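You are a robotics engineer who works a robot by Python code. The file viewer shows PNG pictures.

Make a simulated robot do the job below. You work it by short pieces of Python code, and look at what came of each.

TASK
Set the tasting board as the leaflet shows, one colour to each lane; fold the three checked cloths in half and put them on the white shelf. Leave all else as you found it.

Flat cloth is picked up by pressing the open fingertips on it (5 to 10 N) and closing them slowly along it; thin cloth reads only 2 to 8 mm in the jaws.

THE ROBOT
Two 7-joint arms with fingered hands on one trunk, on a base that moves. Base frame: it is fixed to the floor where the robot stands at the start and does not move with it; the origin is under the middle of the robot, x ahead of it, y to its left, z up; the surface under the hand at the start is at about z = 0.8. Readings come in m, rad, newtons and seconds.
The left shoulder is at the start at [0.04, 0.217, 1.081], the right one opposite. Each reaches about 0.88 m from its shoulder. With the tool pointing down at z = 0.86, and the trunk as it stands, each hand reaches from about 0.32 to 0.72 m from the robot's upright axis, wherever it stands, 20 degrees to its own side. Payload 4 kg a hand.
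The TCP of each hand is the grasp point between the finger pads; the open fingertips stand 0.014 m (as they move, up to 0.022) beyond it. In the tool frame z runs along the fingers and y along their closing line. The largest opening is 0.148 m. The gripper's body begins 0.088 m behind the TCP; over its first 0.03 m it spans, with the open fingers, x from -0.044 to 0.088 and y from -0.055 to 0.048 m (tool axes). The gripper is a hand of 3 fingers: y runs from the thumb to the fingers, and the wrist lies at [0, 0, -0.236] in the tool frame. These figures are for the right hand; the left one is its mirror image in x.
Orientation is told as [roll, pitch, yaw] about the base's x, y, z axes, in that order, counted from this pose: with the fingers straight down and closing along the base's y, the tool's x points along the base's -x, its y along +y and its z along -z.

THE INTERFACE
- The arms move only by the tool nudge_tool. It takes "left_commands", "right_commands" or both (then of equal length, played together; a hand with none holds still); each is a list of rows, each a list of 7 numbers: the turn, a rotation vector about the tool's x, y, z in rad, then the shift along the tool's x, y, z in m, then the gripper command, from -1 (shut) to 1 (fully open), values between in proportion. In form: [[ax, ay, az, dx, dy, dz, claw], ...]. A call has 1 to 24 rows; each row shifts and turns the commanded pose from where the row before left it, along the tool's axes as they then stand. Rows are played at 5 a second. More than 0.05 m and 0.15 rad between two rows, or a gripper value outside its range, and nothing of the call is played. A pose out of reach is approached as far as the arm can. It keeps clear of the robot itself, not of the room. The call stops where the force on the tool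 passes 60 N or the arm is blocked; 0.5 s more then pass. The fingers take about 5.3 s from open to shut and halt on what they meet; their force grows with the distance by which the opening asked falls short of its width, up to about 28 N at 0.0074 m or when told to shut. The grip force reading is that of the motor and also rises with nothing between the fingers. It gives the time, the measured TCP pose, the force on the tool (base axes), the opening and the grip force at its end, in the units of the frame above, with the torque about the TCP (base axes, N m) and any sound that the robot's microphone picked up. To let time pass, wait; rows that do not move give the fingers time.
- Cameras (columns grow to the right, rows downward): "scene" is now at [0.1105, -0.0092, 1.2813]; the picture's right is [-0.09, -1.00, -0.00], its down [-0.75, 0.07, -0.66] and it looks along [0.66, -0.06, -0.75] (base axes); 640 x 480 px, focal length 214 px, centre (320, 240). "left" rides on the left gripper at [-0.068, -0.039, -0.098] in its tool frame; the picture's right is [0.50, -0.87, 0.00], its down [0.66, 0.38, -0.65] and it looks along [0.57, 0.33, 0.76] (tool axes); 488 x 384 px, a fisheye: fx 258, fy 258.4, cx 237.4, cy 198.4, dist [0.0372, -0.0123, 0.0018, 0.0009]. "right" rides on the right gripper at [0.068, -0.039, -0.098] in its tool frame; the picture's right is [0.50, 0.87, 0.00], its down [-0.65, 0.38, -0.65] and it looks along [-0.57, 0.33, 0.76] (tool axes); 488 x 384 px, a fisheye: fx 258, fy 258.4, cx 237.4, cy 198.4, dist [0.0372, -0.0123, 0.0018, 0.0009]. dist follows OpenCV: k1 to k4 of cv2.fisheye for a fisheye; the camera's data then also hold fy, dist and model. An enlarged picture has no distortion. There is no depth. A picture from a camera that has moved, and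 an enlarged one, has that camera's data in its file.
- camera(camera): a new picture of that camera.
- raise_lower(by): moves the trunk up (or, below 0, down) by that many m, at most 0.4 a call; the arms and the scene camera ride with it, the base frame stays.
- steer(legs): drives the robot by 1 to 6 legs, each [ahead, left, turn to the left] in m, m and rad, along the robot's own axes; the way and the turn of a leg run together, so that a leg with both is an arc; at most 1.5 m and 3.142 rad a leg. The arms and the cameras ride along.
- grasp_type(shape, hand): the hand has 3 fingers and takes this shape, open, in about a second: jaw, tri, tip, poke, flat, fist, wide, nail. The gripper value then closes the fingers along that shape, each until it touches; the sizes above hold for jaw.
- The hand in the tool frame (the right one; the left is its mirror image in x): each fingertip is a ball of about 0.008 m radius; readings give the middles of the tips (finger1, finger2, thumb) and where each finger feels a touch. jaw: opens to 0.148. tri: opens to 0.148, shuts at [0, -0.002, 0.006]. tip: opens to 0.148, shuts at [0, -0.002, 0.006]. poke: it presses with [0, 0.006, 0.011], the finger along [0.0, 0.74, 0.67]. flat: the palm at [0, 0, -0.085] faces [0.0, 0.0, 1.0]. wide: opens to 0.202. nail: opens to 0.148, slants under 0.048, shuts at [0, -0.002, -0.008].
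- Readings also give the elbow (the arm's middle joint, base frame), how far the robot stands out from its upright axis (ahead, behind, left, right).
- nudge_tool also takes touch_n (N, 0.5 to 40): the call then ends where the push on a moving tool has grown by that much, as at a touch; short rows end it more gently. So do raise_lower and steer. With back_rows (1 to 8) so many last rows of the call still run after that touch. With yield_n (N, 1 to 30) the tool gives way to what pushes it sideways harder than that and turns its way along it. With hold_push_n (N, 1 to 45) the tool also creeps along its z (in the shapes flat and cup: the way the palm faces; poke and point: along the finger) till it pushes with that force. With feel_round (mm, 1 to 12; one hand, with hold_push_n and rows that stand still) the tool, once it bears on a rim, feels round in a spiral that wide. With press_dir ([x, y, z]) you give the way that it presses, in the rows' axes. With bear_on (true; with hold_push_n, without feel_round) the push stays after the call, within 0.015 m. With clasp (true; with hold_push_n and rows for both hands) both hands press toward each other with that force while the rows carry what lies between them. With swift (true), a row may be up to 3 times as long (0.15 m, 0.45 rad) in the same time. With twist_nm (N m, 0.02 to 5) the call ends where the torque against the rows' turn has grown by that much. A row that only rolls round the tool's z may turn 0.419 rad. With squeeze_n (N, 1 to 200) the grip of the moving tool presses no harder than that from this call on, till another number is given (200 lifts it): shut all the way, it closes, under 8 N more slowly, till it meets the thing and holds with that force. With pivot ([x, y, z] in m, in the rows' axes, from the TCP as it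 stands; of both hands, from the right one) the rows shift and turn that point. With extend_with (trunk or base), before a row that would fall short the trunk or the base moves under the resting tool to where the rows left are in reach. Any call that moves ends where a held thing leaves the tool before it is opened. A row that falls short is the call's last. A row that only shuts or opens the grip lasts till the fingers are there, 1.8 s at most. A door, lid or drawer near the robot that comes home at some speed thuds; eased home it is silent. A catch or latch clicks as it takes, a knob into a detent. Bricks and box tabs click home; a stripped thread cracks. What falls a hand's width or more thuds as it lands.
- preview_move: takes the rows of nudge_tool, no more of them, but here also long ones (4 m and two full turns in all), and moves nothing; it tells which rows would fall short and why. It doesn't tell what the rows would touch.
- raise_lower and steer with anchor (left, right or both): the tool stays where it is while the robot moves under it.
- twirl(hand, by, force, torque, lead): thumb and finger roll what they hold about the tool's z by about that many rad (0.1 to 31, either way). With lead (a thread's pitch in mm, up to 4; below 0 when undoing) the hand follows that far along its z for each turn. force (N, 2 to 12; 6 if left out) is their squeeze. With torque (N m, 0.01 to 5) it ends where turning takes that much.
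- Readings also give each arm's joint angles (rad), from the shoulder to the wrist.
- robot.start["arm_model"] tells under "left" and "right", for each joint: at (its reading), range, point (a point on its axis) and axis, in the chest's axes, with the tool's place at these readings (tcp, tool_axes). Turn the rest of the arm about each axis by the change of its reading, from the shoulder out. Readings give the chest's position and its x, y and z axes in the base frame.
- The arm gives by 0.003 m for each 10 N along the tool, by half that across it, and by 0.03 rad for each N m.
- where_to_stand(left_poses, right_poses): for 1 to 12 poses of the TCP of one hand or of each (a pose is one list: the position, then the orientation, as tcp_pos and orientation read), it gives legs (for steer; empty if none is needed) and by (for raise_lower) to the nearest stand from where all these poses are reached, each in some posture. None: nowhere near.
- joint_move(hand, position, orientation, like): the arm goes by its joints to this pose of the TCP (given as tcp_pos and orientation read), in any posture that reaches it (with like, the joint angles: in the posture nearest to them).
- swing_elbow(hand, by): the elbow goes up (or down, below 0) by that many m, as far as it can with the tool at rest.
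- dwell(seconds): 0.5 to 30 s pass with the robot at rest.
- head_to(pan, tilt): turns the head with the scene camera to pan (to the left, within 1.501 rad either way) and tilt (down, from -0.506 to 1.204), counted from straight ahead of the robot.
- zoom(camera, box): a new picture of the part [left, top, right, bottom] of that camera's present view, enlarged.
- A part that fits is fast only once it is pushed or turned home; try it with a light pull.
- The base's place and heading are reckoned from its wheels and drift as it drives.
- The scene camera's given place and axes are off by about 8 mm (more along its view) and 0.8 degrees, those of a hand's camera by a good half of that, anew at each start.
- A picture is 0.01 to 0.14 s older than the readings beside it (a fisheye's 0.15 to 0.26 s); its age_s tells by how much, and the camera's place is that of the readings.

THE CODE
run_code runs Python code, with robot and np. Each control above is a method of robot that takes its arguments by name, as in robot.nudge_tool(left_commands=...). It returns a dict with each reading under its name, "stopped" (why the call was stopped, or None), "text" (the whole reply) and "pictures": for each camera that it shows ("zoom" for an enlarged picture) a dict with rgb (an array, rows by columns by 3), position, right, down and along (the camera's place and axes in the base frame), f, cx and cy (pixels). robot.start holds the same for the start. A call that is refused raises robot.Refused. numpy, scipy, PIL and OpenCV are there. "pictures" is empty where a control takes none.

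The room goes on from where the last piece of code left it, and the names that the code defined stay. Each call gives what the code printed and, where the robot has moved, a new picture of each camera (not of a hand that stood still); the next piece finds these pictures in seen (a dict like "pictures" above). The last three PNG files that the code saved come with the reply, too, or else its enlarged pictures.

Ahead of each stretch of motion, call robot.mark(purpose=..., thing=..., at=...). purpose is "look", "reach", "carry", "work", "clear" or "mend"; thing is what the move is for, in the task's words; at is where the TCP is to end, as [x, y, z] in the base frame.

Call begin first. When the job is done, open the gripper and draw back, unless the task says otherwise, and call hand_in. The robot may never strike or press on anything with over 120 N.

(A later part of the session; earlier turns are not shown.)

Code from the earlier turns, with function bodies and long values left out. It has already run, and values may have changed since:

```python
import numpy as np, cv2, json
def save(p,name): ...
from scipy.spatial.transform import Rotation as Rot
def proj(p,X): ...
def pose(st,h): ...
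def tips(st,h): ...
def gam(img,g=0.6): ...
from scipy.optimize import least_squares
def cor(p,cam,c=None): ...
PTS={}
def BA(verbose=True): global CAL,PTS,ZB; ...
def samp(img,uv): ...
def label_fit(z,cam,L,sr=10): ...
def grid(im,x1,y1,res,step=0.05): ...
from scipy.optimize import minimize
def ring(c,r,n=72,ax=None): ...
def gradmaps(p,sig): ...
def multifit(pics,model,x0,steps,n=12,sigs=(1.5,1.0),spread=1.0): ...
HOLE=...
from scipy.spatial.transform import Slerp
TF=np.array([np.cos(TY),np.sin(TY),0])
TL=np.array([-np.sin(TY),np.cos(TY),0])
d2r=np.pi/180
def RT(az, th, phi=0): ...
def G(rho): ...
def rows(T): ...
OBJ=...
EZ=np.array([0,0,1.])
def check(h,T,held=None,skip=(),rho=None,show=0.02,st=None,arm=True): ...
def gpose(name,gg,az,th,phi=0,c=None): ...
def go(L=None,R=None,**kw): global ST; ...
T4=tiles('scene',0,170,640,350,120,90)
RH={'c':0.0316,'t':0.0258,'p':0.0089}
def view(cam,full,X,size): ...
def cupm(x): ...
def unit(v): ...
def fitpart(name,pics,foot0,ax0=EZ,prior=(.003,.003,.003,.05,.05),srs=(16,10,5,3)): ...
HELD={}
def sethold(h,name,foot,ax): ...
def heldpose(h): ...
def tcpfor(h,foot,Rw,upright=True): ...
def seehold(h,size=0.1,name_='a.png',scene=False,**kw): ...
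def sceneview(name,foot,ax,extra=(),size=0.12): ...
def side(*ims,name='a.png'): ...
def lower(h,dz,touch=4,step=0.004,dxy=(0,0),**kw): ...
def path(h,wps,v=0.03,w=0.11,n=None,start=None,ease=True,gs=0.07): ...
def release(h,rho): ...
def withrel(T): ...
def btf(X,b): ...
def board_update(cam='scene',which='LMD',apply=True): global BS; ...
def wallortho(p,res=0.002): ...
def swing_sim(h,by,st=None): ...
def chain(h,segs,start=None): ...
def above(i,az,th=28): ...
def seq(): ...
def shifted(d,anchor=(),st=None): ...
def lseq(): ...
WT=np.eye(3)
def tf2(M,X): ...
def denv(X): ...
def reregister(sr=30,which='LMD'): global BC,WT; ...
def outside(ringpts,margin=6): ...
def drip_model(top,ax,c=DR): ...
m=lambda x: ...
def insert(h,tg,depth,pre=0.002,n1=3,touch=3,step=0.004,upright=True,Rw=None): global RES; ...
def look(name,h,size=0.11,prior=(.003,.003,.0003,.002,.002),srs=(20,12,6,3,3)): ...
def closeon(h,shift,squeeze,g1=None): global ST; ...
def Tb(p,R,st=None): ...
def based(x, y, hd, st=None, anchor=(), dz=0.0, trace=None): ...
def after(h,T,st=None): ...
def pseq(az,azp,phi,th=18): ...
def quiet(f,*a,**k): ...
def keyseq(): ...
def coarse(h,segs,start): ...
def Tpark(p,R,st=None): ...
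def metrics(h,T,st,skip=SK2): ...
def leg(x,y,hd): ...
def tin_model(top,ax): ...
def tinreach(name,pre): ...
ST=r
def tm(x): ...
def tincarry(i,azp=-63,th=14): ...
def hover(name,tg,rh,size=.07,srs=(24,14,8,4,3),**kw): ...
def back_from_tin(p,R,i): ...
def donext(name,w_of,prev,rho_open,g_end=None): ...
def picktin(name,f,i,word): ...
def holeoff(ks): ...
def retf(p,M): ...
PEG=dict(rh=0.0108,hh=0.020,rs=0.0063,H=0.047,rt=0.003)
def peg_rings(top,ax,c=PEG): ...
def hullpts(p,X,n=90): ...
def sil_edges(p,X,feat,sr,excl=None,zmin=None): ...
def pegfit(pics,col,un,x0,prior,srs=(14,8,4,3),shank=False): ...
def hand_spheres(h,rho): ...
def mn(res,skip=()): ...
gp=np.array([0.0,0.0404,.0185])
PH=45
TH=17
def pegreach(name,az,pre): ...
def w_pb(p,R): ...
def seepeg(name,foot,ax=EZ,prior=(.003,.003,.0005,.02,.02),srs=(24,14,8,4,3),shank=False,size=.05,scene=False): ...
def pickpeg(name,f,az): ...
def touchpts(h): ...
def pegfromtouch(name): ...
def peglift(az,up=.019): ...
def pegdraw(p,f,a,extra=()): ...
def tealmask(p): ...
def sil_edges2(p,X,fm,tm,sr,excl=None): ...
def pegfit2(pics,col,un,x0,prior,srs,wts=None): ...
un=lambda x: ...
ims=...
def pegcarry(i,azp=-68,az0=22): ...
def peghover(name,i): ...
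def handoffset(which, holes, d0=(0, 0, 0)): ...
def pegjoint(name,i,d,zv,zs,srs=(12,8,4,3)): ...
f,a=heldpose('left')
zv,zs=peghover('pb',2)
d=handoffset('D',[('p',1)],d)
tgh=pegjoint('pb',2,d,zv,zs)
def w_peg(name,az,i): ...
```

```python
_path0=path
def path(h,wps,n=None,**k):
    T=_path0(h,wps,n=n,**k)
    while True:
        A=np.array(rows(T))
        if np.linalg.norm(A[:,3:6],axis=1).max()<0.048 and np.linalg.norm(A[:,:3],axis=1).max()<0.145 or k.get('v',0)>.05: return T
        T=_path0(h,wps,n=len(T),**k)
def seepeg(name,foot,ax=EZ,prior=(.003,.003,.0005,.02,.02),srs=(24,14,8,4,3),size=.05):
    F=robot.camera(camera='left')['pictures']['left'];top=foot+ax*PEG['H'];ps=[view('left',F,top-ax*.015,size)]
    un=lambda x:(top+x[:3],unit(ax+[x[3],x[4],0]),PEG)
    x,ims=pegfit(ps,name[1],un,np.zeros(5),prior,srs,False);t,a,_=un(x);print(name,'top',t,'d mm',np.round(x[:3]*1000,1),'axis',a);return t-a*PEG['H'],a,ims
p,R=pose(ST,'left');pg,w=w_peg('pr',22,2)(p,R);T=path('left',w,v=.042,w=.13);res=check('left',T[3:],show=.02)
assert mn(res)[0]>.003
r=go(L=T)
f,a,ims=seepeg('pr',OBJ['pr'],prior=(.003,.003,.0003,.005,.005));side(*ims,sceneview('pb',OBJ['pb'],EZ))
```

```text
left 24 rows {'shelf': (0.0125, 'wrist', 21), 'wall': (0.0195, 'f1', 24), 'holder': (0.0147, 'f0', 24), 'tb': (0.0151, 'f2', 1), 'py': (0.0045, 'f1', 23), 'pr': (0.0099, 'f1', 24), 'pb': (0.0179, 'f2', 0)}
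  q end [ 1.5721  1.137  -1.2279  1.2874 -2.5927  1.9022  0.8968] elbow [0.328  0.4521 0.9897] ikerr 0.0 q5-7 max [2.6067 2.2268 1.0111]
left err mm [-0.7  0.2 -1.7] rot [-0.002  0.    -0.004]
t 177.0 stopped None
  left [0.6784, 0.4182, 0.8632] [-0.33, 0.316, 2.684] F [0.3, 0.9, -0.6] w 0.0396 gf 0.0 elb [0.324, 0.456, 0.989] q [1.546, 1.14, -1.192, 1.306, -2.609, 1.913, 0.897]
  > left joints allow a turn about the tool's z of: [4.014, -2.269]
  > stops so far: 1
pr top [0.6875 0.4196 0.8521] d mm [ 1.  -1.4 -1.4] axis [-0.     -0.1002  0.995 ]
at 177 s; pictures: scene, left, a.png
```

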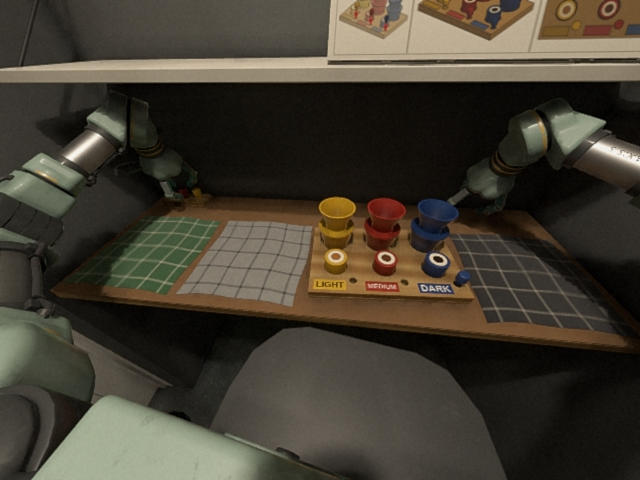

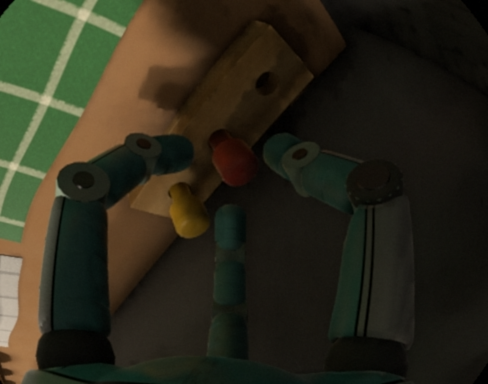

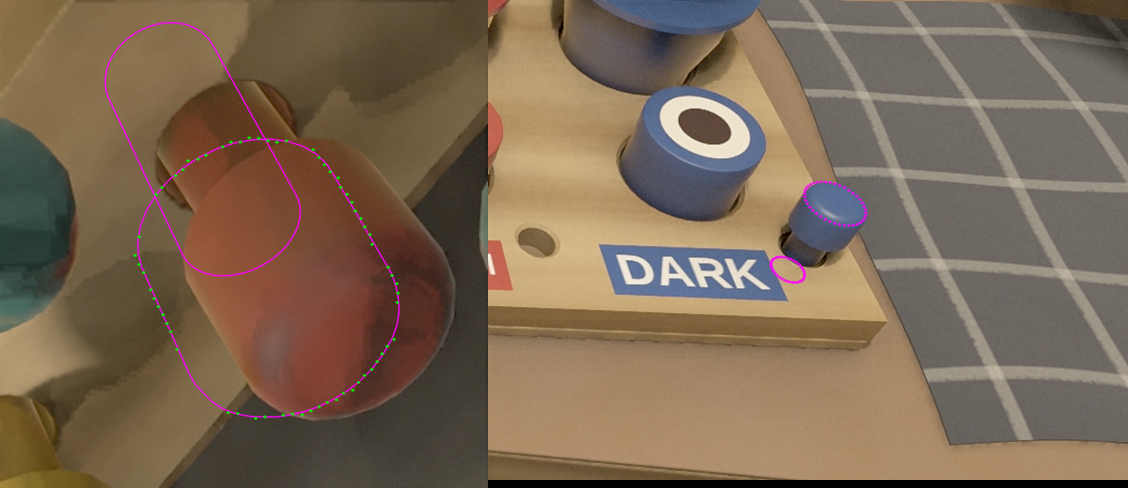

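```python
def seepeg(name,foot,ax=EZ,size=.055,zprior=.0005,free=False):
    F=robot.camera(camera='left')['pictures']['left'];top=foot+ax*PEG['H'];p=view('left',F,top-ax*.012,size)
    un=lambda x:(top+x[:3],unit(ax+[x[3],x[4],0]),PEG)
    # coarse search on edge strength of the head's outline, then refine
    Gm=gradmaps(p,2.0);best=None
    for dx in np.arange(-.005,.0051,.0005):
        for dy in np.arange(-.005,.0051,.0005):
            Q,n,_=hullpts(p,peg_rings(top+[dx,dy,0],ax,PEG)[0],60);m=Q.astype(np.float32)[None]
            g=np.linalg.norm(cv2.remap(Gm[0],m[...,0],m[...,1],cv2.INTER_LINEAR)[0]*n[:,:1]+cv2.remap(Gm[1],m[...,0],m[...,1],cv2.INTER_LINEAR)[0]*n[:,1:],axis=1);s=np.mean(g/(g+.02))
            if best is None or s>best[0]:best=(s,dx,dy)
    top=top+[best[1],best[2],0]
    e=sil=None
    keep=PEG['H'];c=dict(PEG,H=0.030);un=lambda x:(top+x[:3],unit(ax+[x[3],x[4],0]),c)
    x,ims=pegfit2([p],name[1],un,np.zeros(5),[.001,.001,zprior,.03,.03],(8,5,3));t,a,_=un(x);print(name,'top',t,'axis',a,'score',round(best[0],2));return t,a,ims
t,a,ims=seepeg('pr',OBJ['pr']);side(*ims)
```

```text
pr top [0.6898 0.4237 0.8558] axis [ 0.038  -0.0302  0.9988] score 0.61
at 177 s; pictures: a.png
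```

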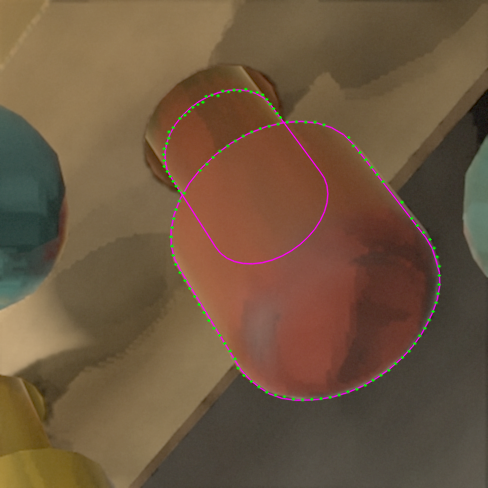

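```python
def pickpeg(name,t,az,word,i):
    OBJ[name]=np.array([t[0],t[1],0.8095]);pg,Rg=gpose(name,gp,az,TH,PH)
    T=path('left',[(pg,Rg,G(.026))],n=4);check('left',T,show=.012);go(L=T)
    r=closeon('left',[0,0,0],6);f=pegfromtouch(name)
    assert r['left_gripper_force']>4 and 0.016<r['left_width']<0.023
    robot.mark(purpose='carry',thing=word,at=[*HOLE['p'][i].tolist(),0.85])
    r=go(L=peglift(az),touch_n=5)
    p,R=pose(ST,'left');ax=-R[:,2];top=p+R@[0.0005,-0.001,-0.003];zv=view('left',robot.camera(camera='left')['pictures']['left'],top-ax*.024,.06)
    un=lambda x:(top+x[:3],unit(ax+[x[3],x[4],0]),PEG);x,ims=pegfit2([zv],name[1],un,np.zeros(5),[.0015]*3+[.1,.1],(24,14,8,4,3));t,a,c=un(x)
    print('foot',t-a*c['H'],'tool axis',R.T@a,'tool top',R.T@(t-p));sethold('left',name,t-a*c['H'],a)
    side(ims[0],pegdraw(view('scene',robot.camera(camera='scene')['pictures']['scene'],t-a*.02,.06),t-a*c['H'],a))
pickpeg('pr',t+[0,-.0003,0],22,'red peg',1)
```

```text
left 4 rows {'shelf': (0.0158, 'wrist', 2), 'wall': (0.0073, 'f1', 4), 'holder': (0.0038, 'f0', 4), 'py': (0.0067, 'f1', 0), 'pr': (0.0037, 'f0', 4)}
  q end [ 1.6144  1.0141 -1.2554  0.9839 -2.5724  1.9881  0.6853] elbow [0.3587 0.4218 0.9973] ikerr 0.0 q5-7 max [2.6118 1.9881 0.8918]
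left err mm [0.6 0.4 0.1] rot [-0.003  0.004  0.002]
t 178.1 stopped None
  left [0.6904, 0.4238, 0.85] [-0.209, 0.206, 2.721] F [0.3, 0.4, -0.3] w 0.036 gf 0.1 elb [0.355, 0.422, 1.001] q [1.616, 1.012, -1.255, 0.977, -2.569, 1.986, 0.684]
  > left joints allow a turn about the tool's z of: [3.84, -2.443]
  > stops so far: 1
t 179.5 stopped None
  left [0.6904, 0.4238, 0.8498] [-0.209, 0.206, 2.721] F [-0.3, 0.1, -0.2] w 0.0205 gf 6.0 elb [0.355, 0.422, 1.001] q [1.614, 1.012, -1.255, 0.979, -2.569, 1.986, 0.686]
  > left_mean force: [-0.02, 0.31, -0.11]
  > left_touch: [[-0.009, 0.0058, 0.0069], [0.0102, 0.0068, 0.0046], [0.0012, -0.0098, 0.0044]]
  > right_mean force: [0.58, 1.35, -0.61]
  > left joints allow a turn about the tool's z of: [3.84, -2.443]
  > stops so far: 1
  tips [[-0.0143, 0.0083, 0.0043], [0.0157, 0.0089, 0.0049], [-0.0002, -0.0148, 0.0053]]
tips (array([0.6921, 0.4224]), np.float64(0.016276150783631843)) touch (array([0.6926, 0.4228]), np.float64(0.010494552071403913)) heights [0.8411 0.8465 0.8477]
left err mm [-0.3  0.  -0. ] rot [0.    0.002 0.001]
t 181.0 stopped None
  left [0.6856, 0.422, 0.8683] [-0.3, 0.288, 2.7] F [0.0, 0.8, -0.7] w 0.0202 gf 6.0 elb [0.335, 0.444, 0.997] q [1.593, 1.094, -1.22, 1.192, -2.608, 1.946, 0.822]
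  > left_touch: [[-0.0089, 0.0062, 0.0077], [0.0097, 0.0068, 0.0054], [0.0008, -0.0099, 0.0041]]
  > left joints allow a turn about the tool's z of: [4.014, -2.269]
  > stops so far: 1
foot [0.7011 0.4301 0.8335] tool axis [ 0.0308  0.05   -0.9983] tool top [ 0.0016 -0.0004 -0.0051]
at 181 s; pictures: scene, left, a.png
```

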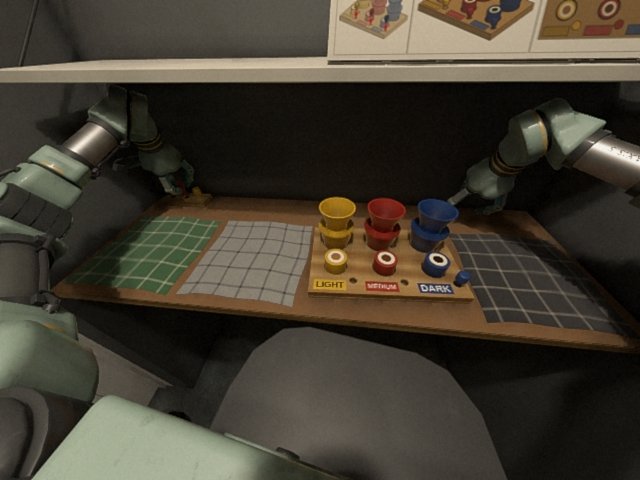

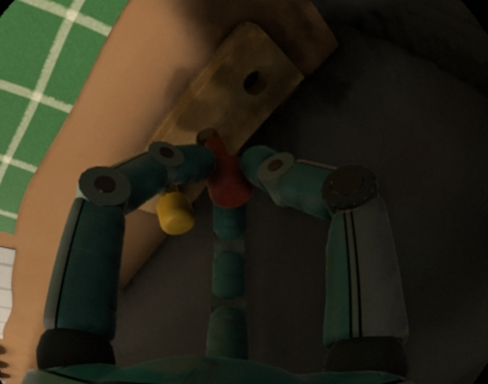

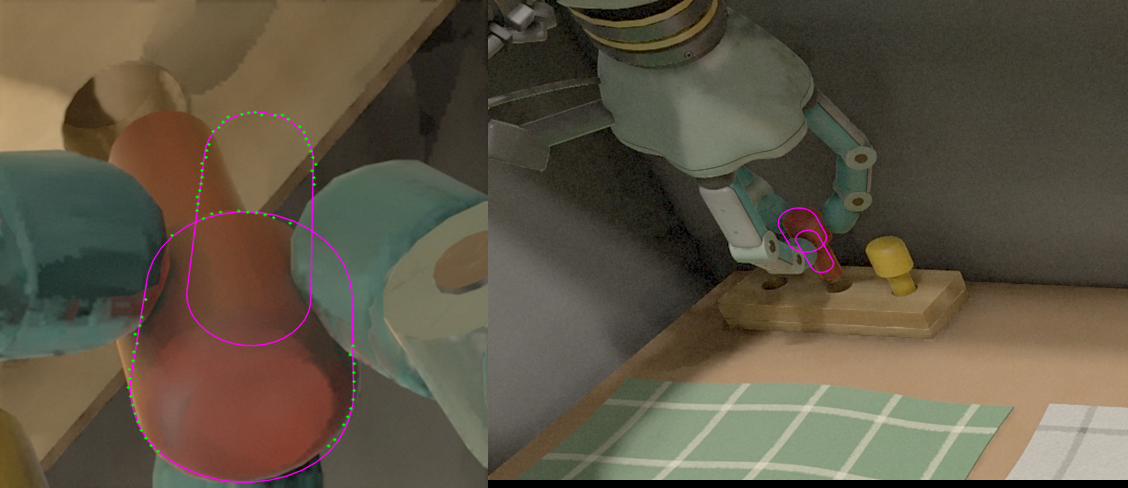

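```python
def pegpose(name,zv=None):
    p,R=pose(ST,'left');cen=p+R@np.array(ST['left_fingertips']).mean(0)
    zv=zv or view('left',robot.camera(camera='left')['pictures']['left'],cen+R[:,2]*.012,.06);Gm=gradmaps(zv,2.5);tm=cv2.dilate(tealmask(zv),np.ones((9,9),np.uint8))
    def score(y):
        ax=R@unit([y[0],y[1],-1]);top=cen+R@np.array([y[2],y[3],0])+ax*y[4];hd,sk=peg_rings(top,ax,PEG);Q,n,hh=hullpts(zv,hd,50);Q2,n2,_=hullpts(zv,sk,50)
        k=np.array([cv2.pointPolygonTest(hh.astype(np.float32),(float(a),float(b)),False)<0 for a,b in Q2]);Q=np.vstack([Q,Q2[k]]);n=np.vstack([n,n2[k]]);m=Q.astype(np.float32)[None]
        g=np.linalg.norm(cv2.remap(Gm[0],m[...,0],m[...,1],cv2.INTER_LINEAR)[0]*n[:,:1]+cv2.remap(Gm[1],m[...,0],m[...,1],cv2.INTER_LINEAR)[0]*n[:,1:],axis=1)
        ok=1-cv2.remap(tm,m[...,0],m[...,1],cv2.INTER_NEAREST)[0];return np.sum(ok*g/(g+.02))/(ok.sum()+8),top,ax
    C=sorted([(score([a,b,0,0,h_])[0],a,b,h_) for a in np.arange(-.35,.36,.05) for b in np.arange(-.35,.36,.05) for h_ in (.007,.009,.011)],reverse=True)[:6];best=None;st=np.array([.04,.04,.0006,.0006,.001])
    for s,a,b,h_ in C:
        y0=np.array([a,b,0,0,h_]);r=minimize(lambda e:-score(y0+e*st)[0]+.002*(e[2]**2+e[3]**2),np.zeros(5),method='Nelder-Mead',options=dict(initial_simplex=np.vstack([np.zeros(5),np.eye(5)]),xatol=.05,fatol=1e-3))
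        if best is None or r.fun<best[0]:best=(r.fun,y0+r.x*st)
    s,top,ax=score(best[1]);un=lambda x:(top+x[:3],unit(ax+[x[3],x[4],0]),PEG)
    x,ims=pegfit2([zv],name[1],un,np.zeros(5),[.0007]*3+[.04,.04],(6,4,3));t,a,c=un(x)
    print('score',round(s,2),'foot',t-a*c['H'],'tool axis',R.T@a,'tool top',R.T@(t-p));sethold('left',name,t-a*c['H'],a);return ims[0],zv
im,zv=pegpose('pr');f,a=heldpose('left')
side(im,pegdraw(view('scene',robot.camera(camera='scene')['pictures']['scene'],f+a*.02,.06),f,a))
def pegcarry(i,azp=-68,az0=22):
    tg=np.r_[HOLE['p'][i],ZB];h='left';p,R=pose(ST,h);u=np.array([np.cos(az0*d2r),np.sin(az0*d2r),0]);u=unit(u+TF)
    Rf=tcpfor(h,tg,RT(azp,0,PH))[1];Rm_=Slerp([0,1],Rot.from_matrix([RT(-12,24,PH),Rf]))(.7).as_matrix()
    w=[(p-.06*u+EZ*.002,RT(az0-6,28,PH)),(np.array([0.50,0.30,0.872]),RT(-12,24,PH)),(np.array([0.38,0.09,0.886]),Rm_)]
    if i>0: w+=[(np.array([0.332,-0.06,0.888]),Rf)]
    w+=[tcpfor(h,tg+[-.009,.02,.02],Rf),tcpfor(h,tg+EZ*.005,Rf)]
    return tg,path(h,w,v=.042,w=.13)
tg,T=pegcarry(1);res=check('left',T,held=HELD['left'],rho=.017,show=.025)
res=check('left',[tcpfor('left',tg-EZ*.014,T[-1][1])+(G(.026),)],show=.025,arm=False)
```

```text
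score 0.59 foot [0.6916 0.4246 0.8311] tool axis [ 0.1849 -0.1873 -0.9647] tool top [ 0.0017 -0.002  -0.0057]
left 21 rows {'shelf': (0.0075, 'wrist', 0), 'wall': (0.0176, 'f1', 0), 'board': (0.004, 'held', 21), 'holder': (0.0061, 'held', 0), 'tr': (0.0126, 'f0', 21), 'py': (0.0144, 'f1', 1)}
  q end [ 1.6609  0.1407 -1.2863  1.9505 -2.259   2.023   0.9929] elbow [0.4318 0.1211 1.0206] ikerr 0.0 q5-7 max [2.608  2.1371 1.038 ]
left 0 rows {'shelf': (0.094, 'wrist', 0), 'table': (0.0249, 'f0', 0), 'board': (0.0014, 'f0', 0), 'tr': (0.0116, 'f0', 0)}
at 181 s; pictures: a.png
```

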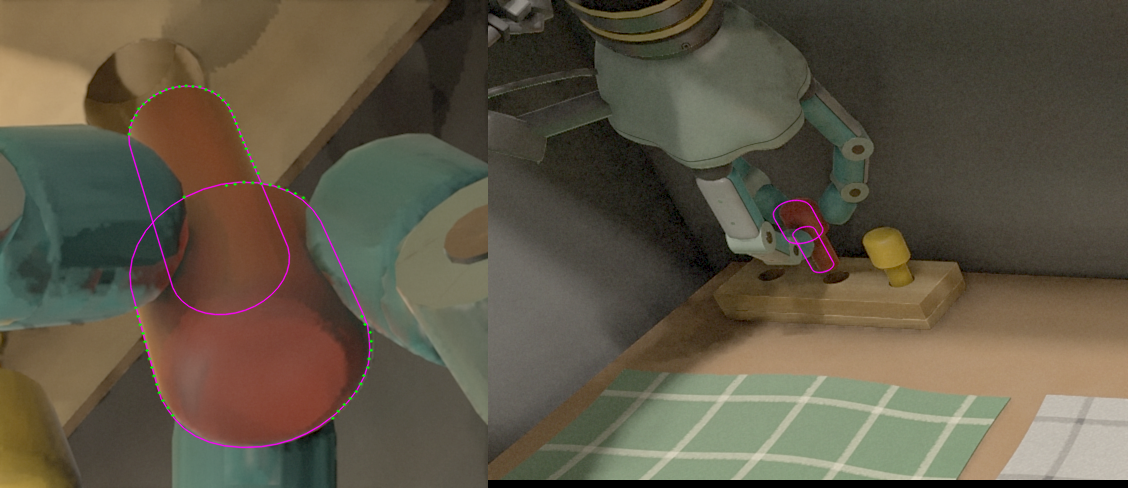

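```python
name,c,ax=HELD['left'];HELD['left']=(name,c+np.array([0.001,0.001,0.002]),ax)
tg,T=pegcarry(1);res=check('left',T,held=HELD['left'],rho=.017,show=.01)
r=go(L=T)
im,zv=pegpose('pr');f,a=heldpose('left');zs=view('scene',robot.camera(camera='scene')['pictures']['scene'],f+a*.01,.05)
d=handoffset('M',[('p',0)]);tgh=pegjoint('pr',1,d,zv,zs);board_update(apply=False)
```

```text
left 21 rows {'shelf': (0.0075, 'wrist', 0), 'board': (0.004, 'held', 21), 'holder': (0.0043, 'held', 0)}
  q end [ 1.6644  0.1441 -1.284   1.9488 -2.2552  2.0246  0.988 ] elbow [0.4319 0.1223 1.0219] ikerr 0.0 q5-7 max [2.608  2.137  1.0376]
left err mm [ 0.5 -0.1 -2.4] rot [0.002 0.001 0.003]
t 186.5 stopped None
  left [0.3463, -0.1815, 0.8653] [-0.19, 0.185, 1.155] F [0.1, 0.3, 0.0] w 0.0194 gf 3.8 elb [0.427, 0.127, 1.031] q [1.686, 0.155, -1.312, 1.958, -2.222, 1.976, 1.021]
  > left_touch: [[-0.0093, 0.0057, 0.0072], [0.0099, 0.0061, 0.0053], [0.0011, -0.0106, 0.0051]]
  > left joints allow a turn about the tool's z of: [4.189, -2.443]
  > stops so far: 1
score 0.61 foot [ 0.346  -0.1828  0.8272] tool axis [ 0.1706 -0.1913 -0.9666] tool top [ 0.0018 -0.0015 -0.0055]
hand offset mm [-2.  -1.1  2.2] 6 rms 0.71
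hand offset mm [-2.  -1.1  2.1] 6 rms 0.57
joint: axis [0.0048 0.002  1.    ] foot-hole mm [-1.6 -0.8  5.8]
scene board shift mm/mrad [-1.1  0.8 -4.5] 12 pts rms 0.2
at 186 s; pictures: scene, left, a.png
```

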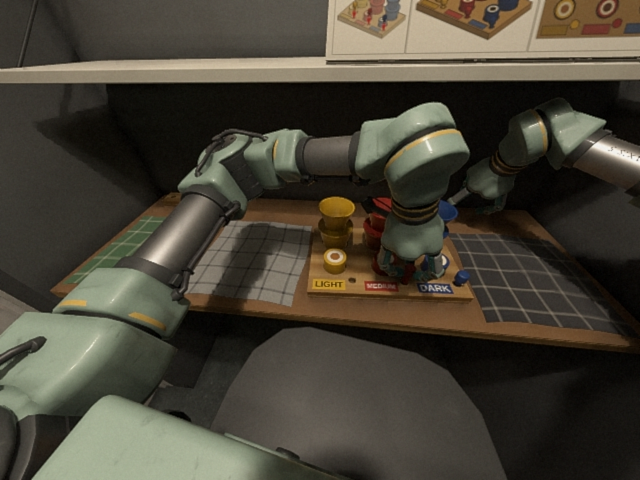

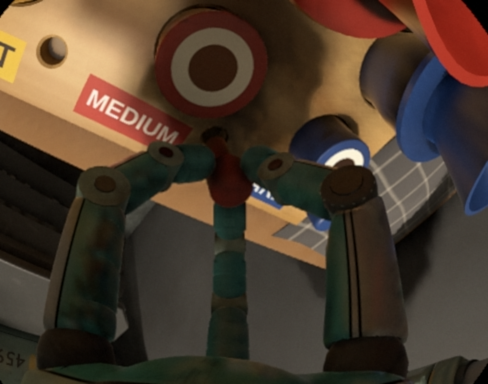

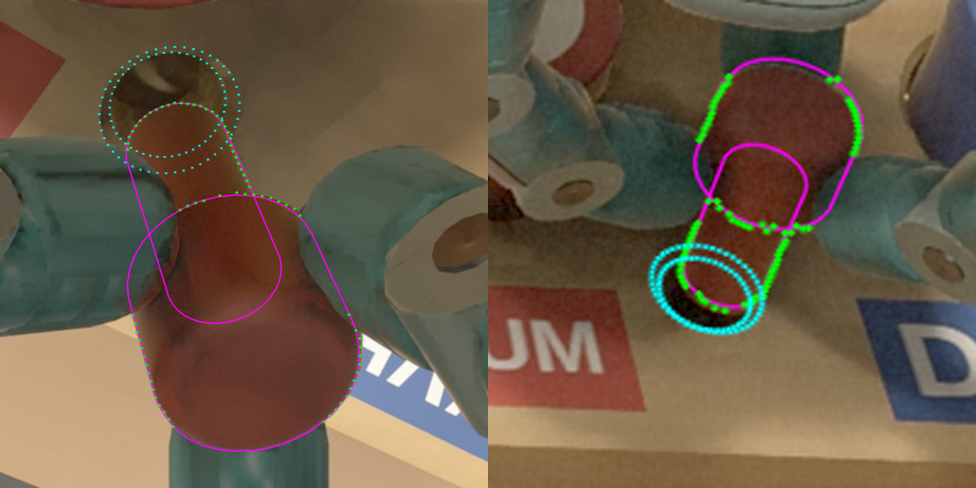

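```python
r=insert('left',tgh,0.0128,pre=0.003,n1=2,touch=4,step=.003)
f,a=heldpose('left');print('by arm',np.round((f-tgh)*1000,1),tips(ST,'left'))
tg=np.r_[HOLE['p'][1],ZB];zs=view('scene',robot.camera(camera='scene')['pictures']['scene'],tg+EZ*.01,.05);zv=view('left',robot.camera(camera='left')['pictures']['left'],tg+EZ*.012,.06)
side(gam(zv['rgb']),pegdraw(zs,tg-EZ*.0137,EZ))
```

```text
left 8 rows {'shelf': (0.0547, 'elbow', 0)}
  q end [ 1.6538  0.1588 -1.3378  1.9717 -2.2493  1.9585  1.0323] elbow [0.4336 0.1256 1.0157] ikerr 0.0 q5-7 max [2.2493 1.9776 1.0323]
left err mm [-0.6  0.2  1.8] rot [-0.002 -0.005  0.001]
t 188.7 stopped None
  left [0.3471, -0.1805, 0.8486] [-0.199, 0.181, 1.154] F [0.0, 0.2, 2.5] w 0.0198 gf 6.1 elb [0.429, 0.128, 1.021] q [1.658, 0.161, -1.339, 1.979, -2.251, 1.957, 1.038]
  > left_touch: [[-0.0089, 0.0062, 0.007], [0.0099, 0.006, 0.0042], [0.0012, -0.0094, 0.0052]]
  > left joints allow a turn about the tool's z of: [4.189, -2.443]
  > stops so far: 1
by arm [ -0.4   0.2 -11. ] [[ 0.3466 -0.1653  0.8394]
 [ 0.3333 -0.1926  0.845 ]
 [ 0.3626 -0.1875  0.8467]]
at 189 s; pictures: scene, left, a.png
```

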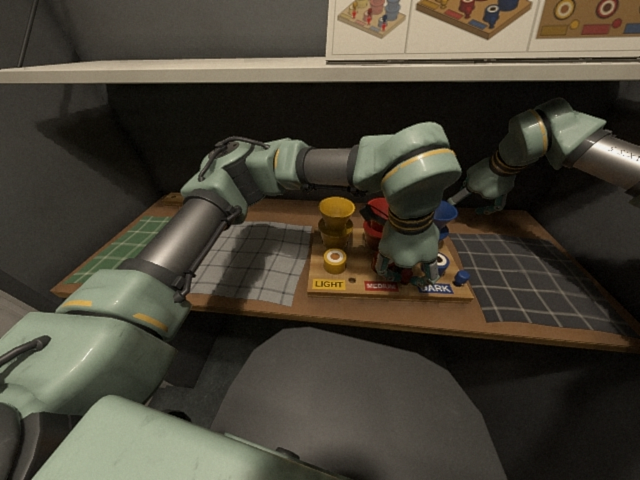

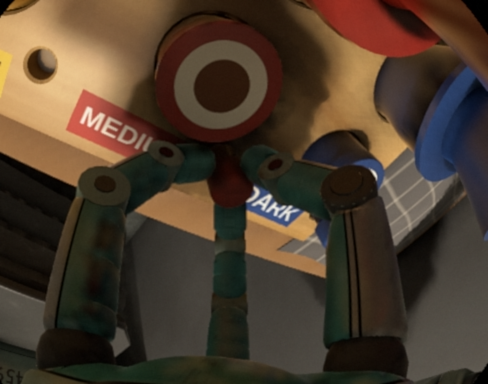

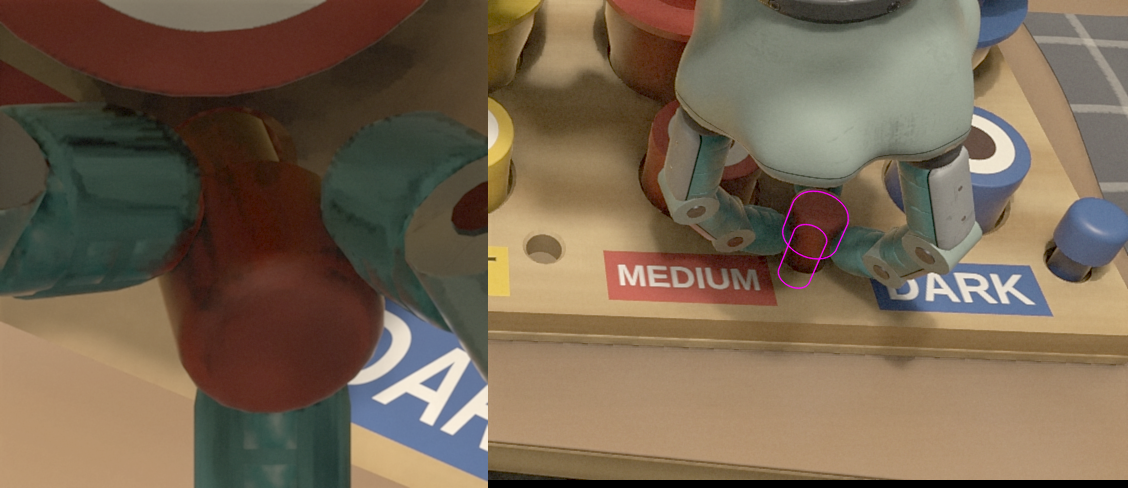

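```python
OBJ['pr']=np.r_[HOLE['p'][1],0.8093];OBJ['py']=OBJ['py']+[.002,.001,0]
def w_py(p,R):
    w=[(p+[0,0,.004],R,G(.027)),(p+[-.002,0,.032],R,G(.028)),(np.array([0.332,-0.1,0.89]),RT(-68,14,PH)),(np.array([0.375,0.08,0.886]),RT(-48,15,PH)),(np.array([0.51,0.27,0.872]),RT(-12,25,PH))]
    pg,w=pegreach('py',9,w);return pg,w[:-1]
r=donext('yellow peg',w_py,'red peg',.025)
t,a,ims=seepeg('py',OBJ['py']);side(*ims,sceneview('pr',OBJ['pr'],EZ))
```

```text
left 19 rows {'shelf': (0.0121, 'wrist', 16), 'holder': (0.0147, 'f0', 19), 'tr': (0.0194, 'f0', 0), 'py': (0.0099, 'f1', 19)}
  q end [ 1.5794  1.141  -1.2492  1.37   -2.4794  1.8404  0.7994] elbow [0.3274 0.4537 0.9905] ikerr 0.0 q5-7 max [2.4865 2.1211 1.101 ]
t 190.0 stopped None
  left [0.3469, -0.1806, 0.8474] [-0.197, 0.181, 1.154] F [0.4, -0.2, 0.4] w 0.0335 gf 0.1 elb [0.429, 0.128, 1.02] q [1.656, 0.161, -1.339, 1.981, -2.253, 1.955, 1.04]
  > left_mean force: [0.19, -0.13, 1.1]
  > right_mean force: [0.19, 1.23, -0.63]
  > left joints allow a turn about the tool's z of: [4.189, -2.443]
  > stops so far: 1
  tips [[-0.022, 0.0125, 0.0064], [0.0217, 0.0116, 0.006], [-0.0006, -0.0238, 0.0063]] torque [0.03, 0.06, -0.03]
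left err mm [2.4 1.4 1.3] rot [ 0.001  0.001 -0.004]
t 195.0 stopped None
  left [0.6803, 0.3771, 0.8662] [-0.332, 0.314, 2.456] F [-0.1, 0.4, -0.6] w 0.0396 gf 0.1 elb [0.326, 0.454, 0.991] q [1.553, 1.131, -1.203, 1.363, -2.506, 1.861, 0.778]
  > left joints allow a turn about the tool's z of: [4.014, -2.443]
  > stops so far: 1
py top [0.6851 0.3782 0.8561] axis [-0.0109 -0.0302  0.9995] score 0.59
at 195 s; pictures: scene, left, a.png
```

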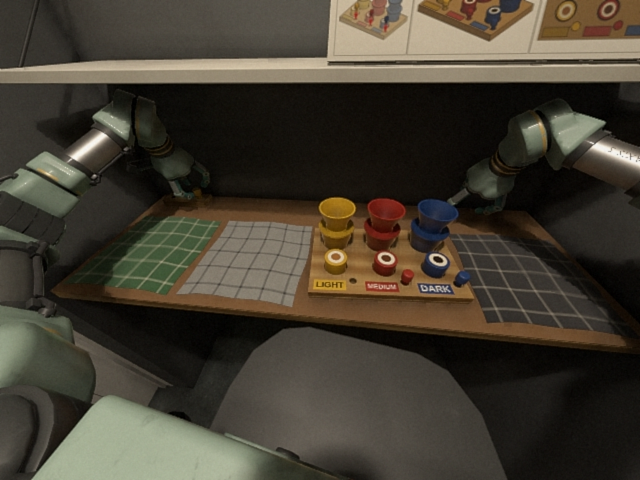

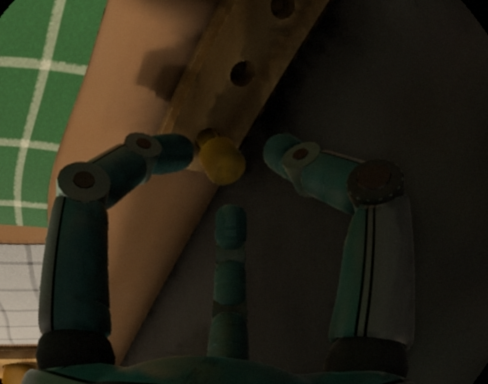

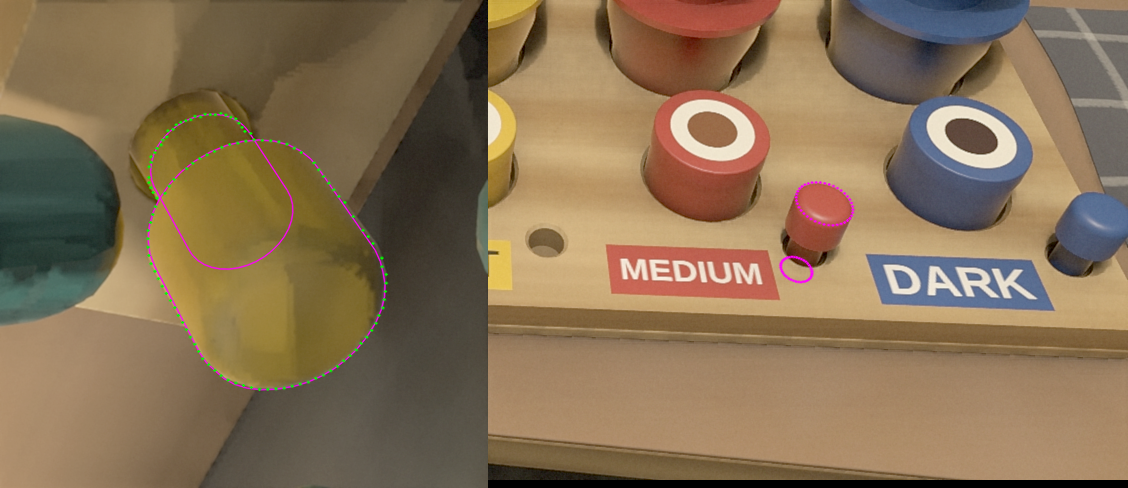

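```python
def pickpeg(name,t,az,word,i):
    OBJ[name]=np.array([t[0],t[1],0.8095]);pg,Rg=gpose(name,gp,az,TH,PH)
    T=path('left',[(pg,Rg,G(.026))],n=4);check('left',T,show=.012);go(L=T)
    r=closeon('left',[0,0,0],6);f=pegfromtouch(name)
    assert r['left_gripper_force']>3 and 0.016<r['left_width']<0.023
    robot.mark(purpose='carry',thing=word,at=[*HOLE['p'][i].tolist(),0.85])
    r=go(L=peglift(az),touch_n=5);assert not r['stopped']
    im,zv=pegpose(name);save(im,'b.png')
pickpeg('py',t+[0.0005,-.001,0],9,'yellow peg',0)
name,c,ax=HELD['left'];HELD['left']=(name,c+np.array([0.001,0.001,0.002]),ax);assert heldpose('left')[0][2]>0.824
tg,T=pegcarry(0,az0=9);res=check('left',T,held=HELD['left'],rho=.017,show=.012)
assert mn(res)[0]>0.002
r=go(L=T)
im,zv=pegpose('py');f,a=heldpose('left');zs=view('scene',robot.camera(camera='scene')['pictures']['scene'],f+a*.01,.05)
d=handoffset('L',[],(-.002,-.001,.002));tgh=pegjoint('py',0,d,zv,zs);board_update(apply=False)
```

```text
left 4 rows {'shelf': (0.0136, 'wrist', 0), 'holder': (0.0038, 'f0', 4), 'py': (0.0037, 'f0', 4)}
  q end [ 1.6089  1.0266 -1.277   1.1233 -2.4829  1.9656  0.6103] elbow [0.3563 0.426  0.9964] ikerr 0.0 q5-7 max [2.5089 1.9656 0.7759]
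left err mm [-0.  -1.8 -0.7] rot [-0.002 -0.007  0.001]
t 196.9 stopped None
  left [0.6856, 0.3754, 0.8492] [-0.215, 0.215, 2.492] F [-0.3, 0.5, -0.3] w 0.0364 gf 0.1 elb [0.35, 0.427, 0.998] q [1.602, 1.033, -1.269, 1.138, -2.478, 1.955, 0.627]
  > left joints allow a turn about the tool's z of: [3.665, -2.443]
  > stops so far: 1
t 198.3 stopped None
  left [0.6856, 0.3752, 0.8496] [-0.215, 0.215, 2.492] F [-0.4, 0.7, -0.1] w 0.0194 gf 5.8 elb [0.35, 0.427, 0.999] q [1.602, 1.031, -1.269, 1.138, -2.48, 1.957, 0.625]
  > left_mean force: [-0.28, 0.6, -0.22]
  > left_touch: [[-0.0109, 0.0051, 0.0079], [0.01, 0.0052, 0.0048], [0.0004, -0.0109, 0.005]]
  > right_mean force: [0.51, 1.25, -0.32]
  > left joints allow a turn about the tool's z of: [3.665, -2.443]
  > stops so far: 1
  tips [[-0.0142, 0.0087, 0.0056], [0.0148, 0.0082, 0.0059], [0.0002, -0.0169, 0.0053]]
tips (array([0.6877, 0.3752]), np.float64(0.016430211372055463)) touch (array([0.6871, 0.3751]), np.float64(0.0108799589377351)) heights [0.8394 0.8454 0.8481]
left err mm [-0.3  0.2 -0.2] rot [-0.     0.005  0.001]
t 199.9 stopped None
  left [0.6805, 0.3746, 0.8679] [-0.304, 0.295, 2.47] F [0.4, 0.4, -0.5] w 0.0194 gf 6.0 elb [0.331, 0.448, 0.995] q [1.578, 1.11, -1.22, 1.321, -2.503, 1.897, 0.747]
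  > left_touch: [[-0.0091, 0.0047, 0.007], [0.0099, 0.0038, 0.0054], [-0.0007, -0.0121, 0.0054]]
  > left joints allow a turn about the tool's z of: [3.84, -2.443]
  > stops so far: 1
score 0.59 foot [0.6888 0.3786 0.8312] tool axis [ 0.1956 -0.1398 -0.9707] tool top [ 0.0018 -0.0032 -0.0056]
left 17 rows {'shelf': (0.0086, 'wrist', 0), 'board': (0.004, 'held', 17), 'holder': (0.0043, 'held', 0)}
  q end [ 1.6291  0.4276 -1.2067  2.1842 -2.1445  2.0533  0.9392] elbow [0.4382 0.2264 1.0105] ikerr 0.0 q5-7 max [2.5061 2.1187 0.9919]
left err mm [-1.  -0.6 -1.1] rot [ 0.004 -0.002 -0.   ]
t 204.5 stopped None
  left [0.3504, -0.0762, 0.8665] [-0.143, 0.192, 1.155] F [-0.2, 0.0, 0.2] w 0.0191 gf 6.3 elb [0.433, 0.228, 1.019] q [1.649, 0.433, -1.229, 2.19, -2.124, 2.025, 0.958]
  > left_touch: [[-0.0084, 0.0048, 0.0076], [0.0102, 0.004, 0.0053], [-0.0003, -0.0119, 0.0055]]
  > left joints allow a turn about the tool's z of: [4.014, -2.618]
  > stops so far: 1
score 0.59 foot [ 0.3523 -0.0774  0.8291] tool axis [ 0.1851 -0.1345 -0.9735] tool top [ 0.0013 -0.0029 -0.0061]
hand offset mm [-1.1 -1.3  0.8] 4 rms 0.3
hand offset mm [-1.1 -1.3  0.8] 4 rms 0.32
joint: axis [-0.0025  0.01    0.9999] foot-hole mm [-0.9 -0.7  6.9]
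scene board shift mm/mrad [-1.1  0.9 -4.8] 12 pts rms 0.23
at 204 s; pictures: scene, left, b.png, a.png
```

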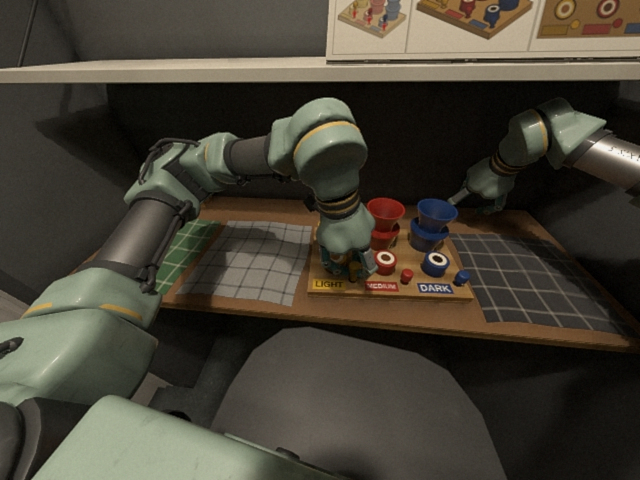

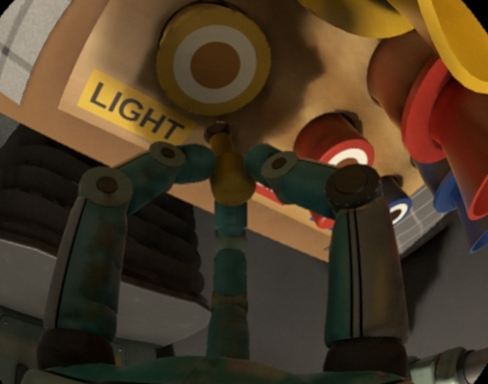

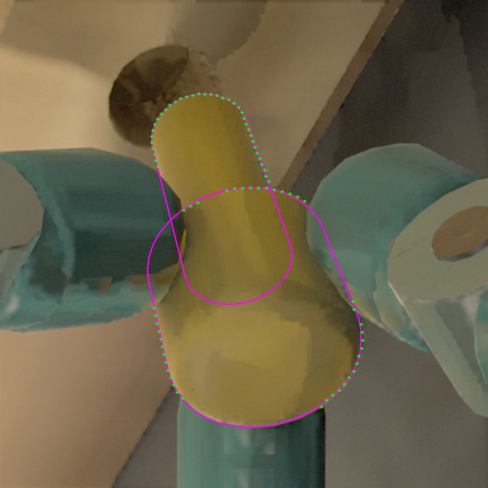

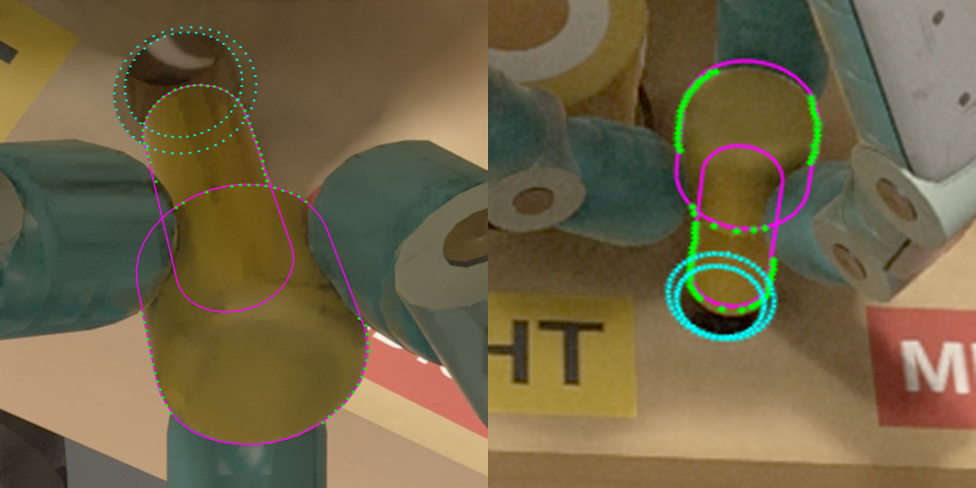

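```python
r=insert('left',tgh+[.0004,.0003,0],0.0125,pre=0.004,n1=2,touch=4,step=.003)
f,a=heldpose('left');print('by arm',np.round((f-tgh)*1000,1),tips(ST,'left'))
tg=np.r_[HOLE['p'][0],ZB];Fs=robot.camera(camera='scene')['pictures']['scene'];zs=view('scene',Fs,tg+EZ*.01,.05);zv=view('left',robot.camera(camera='left')['pictures']['left'],tg+EZ*.012,.06)
side(gam(zv['rgb']),pegdraw(zs,tg-EZ*.0137,EZ))
def tortho(pics,z,f0,f1,l0,l1,res=0.001,lab=.05):
    # view from above in the table's axes (first frame), far side up
    fs=np.arange(f1,f0,-res);ls=np.arange(l1,l0,-res);Ff,Ll=np.meshgrid(fs,ls,indexing='ij');P=tf2(WT,(Ff[...,None]*TF+Ll[...,None]*TL+z*EZ).reshape(-1,3));out=np.zeros((len(P),3),np.uint8)
    for p in pics:
        uv=proj(p,P);H,W=p['rgb'].shape[:2];ok=(uv[:,0]>=0)&(uv[:,0]<W-1)&(uv[:,1]>=0)&(uv[:,1]<H-1)&((P-p['position'])@p['along']>0);out[ok]=samp(p['rgb'],uv[ok])
    return grid(gam(out.reshape(len(fs),len(ls),3)),f1,l1,res,lab)
save(tortho([retf(cor(z,'scene'),WT) for z in T4],0.803,0.26,0.62,-0.6,0.63,0.0008),'b.png')
```

```text
left 8 rows {'shelf': (0.0685, 'elbow', 0)}
  q end [ 1.6149  0.4367 -1.2589  2.2001 -2.1544  2.0076  0.9628] elbow [0.4383 0.2274 1.0034] ikerr 0.0 q5-7 max [2.1544 2.0266 0.9628]
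left err mm [ 0.2 -0.   0.9] rot [-0.001 -0.003 -0.001]
t 206.7 stopped None
  left [0.352, -0.0756, 0.848] [-0.14, 0.183, 1.155] F [0.1, -0.3, 3.4] w 0.0198 gf 5.9 elb [0.434, 0.23, 1.007] q [1.618, 0.438, -1.26, 2.203, -2.157, 2.004, 0.965]
  > left_touch: [[-0.0086, 0.0052, 0.0075], [0.0102, 0.0044, 0.0049], [0.0, -0.0122, 0.0057]]
  > left joints allow a turn about the tool's z of: [4.189, -2.618]
  > stops so far: 1
by arm [  0.7   0.2 -11.6] [[ 0.3503 -0.0612  0.8387]
 [ 0.3389 -0.0875  0.8438]
 [ 0.3677 -0.0833  0.8452]]
at 207 s; pictures: scene, left, a.png, b.png
```

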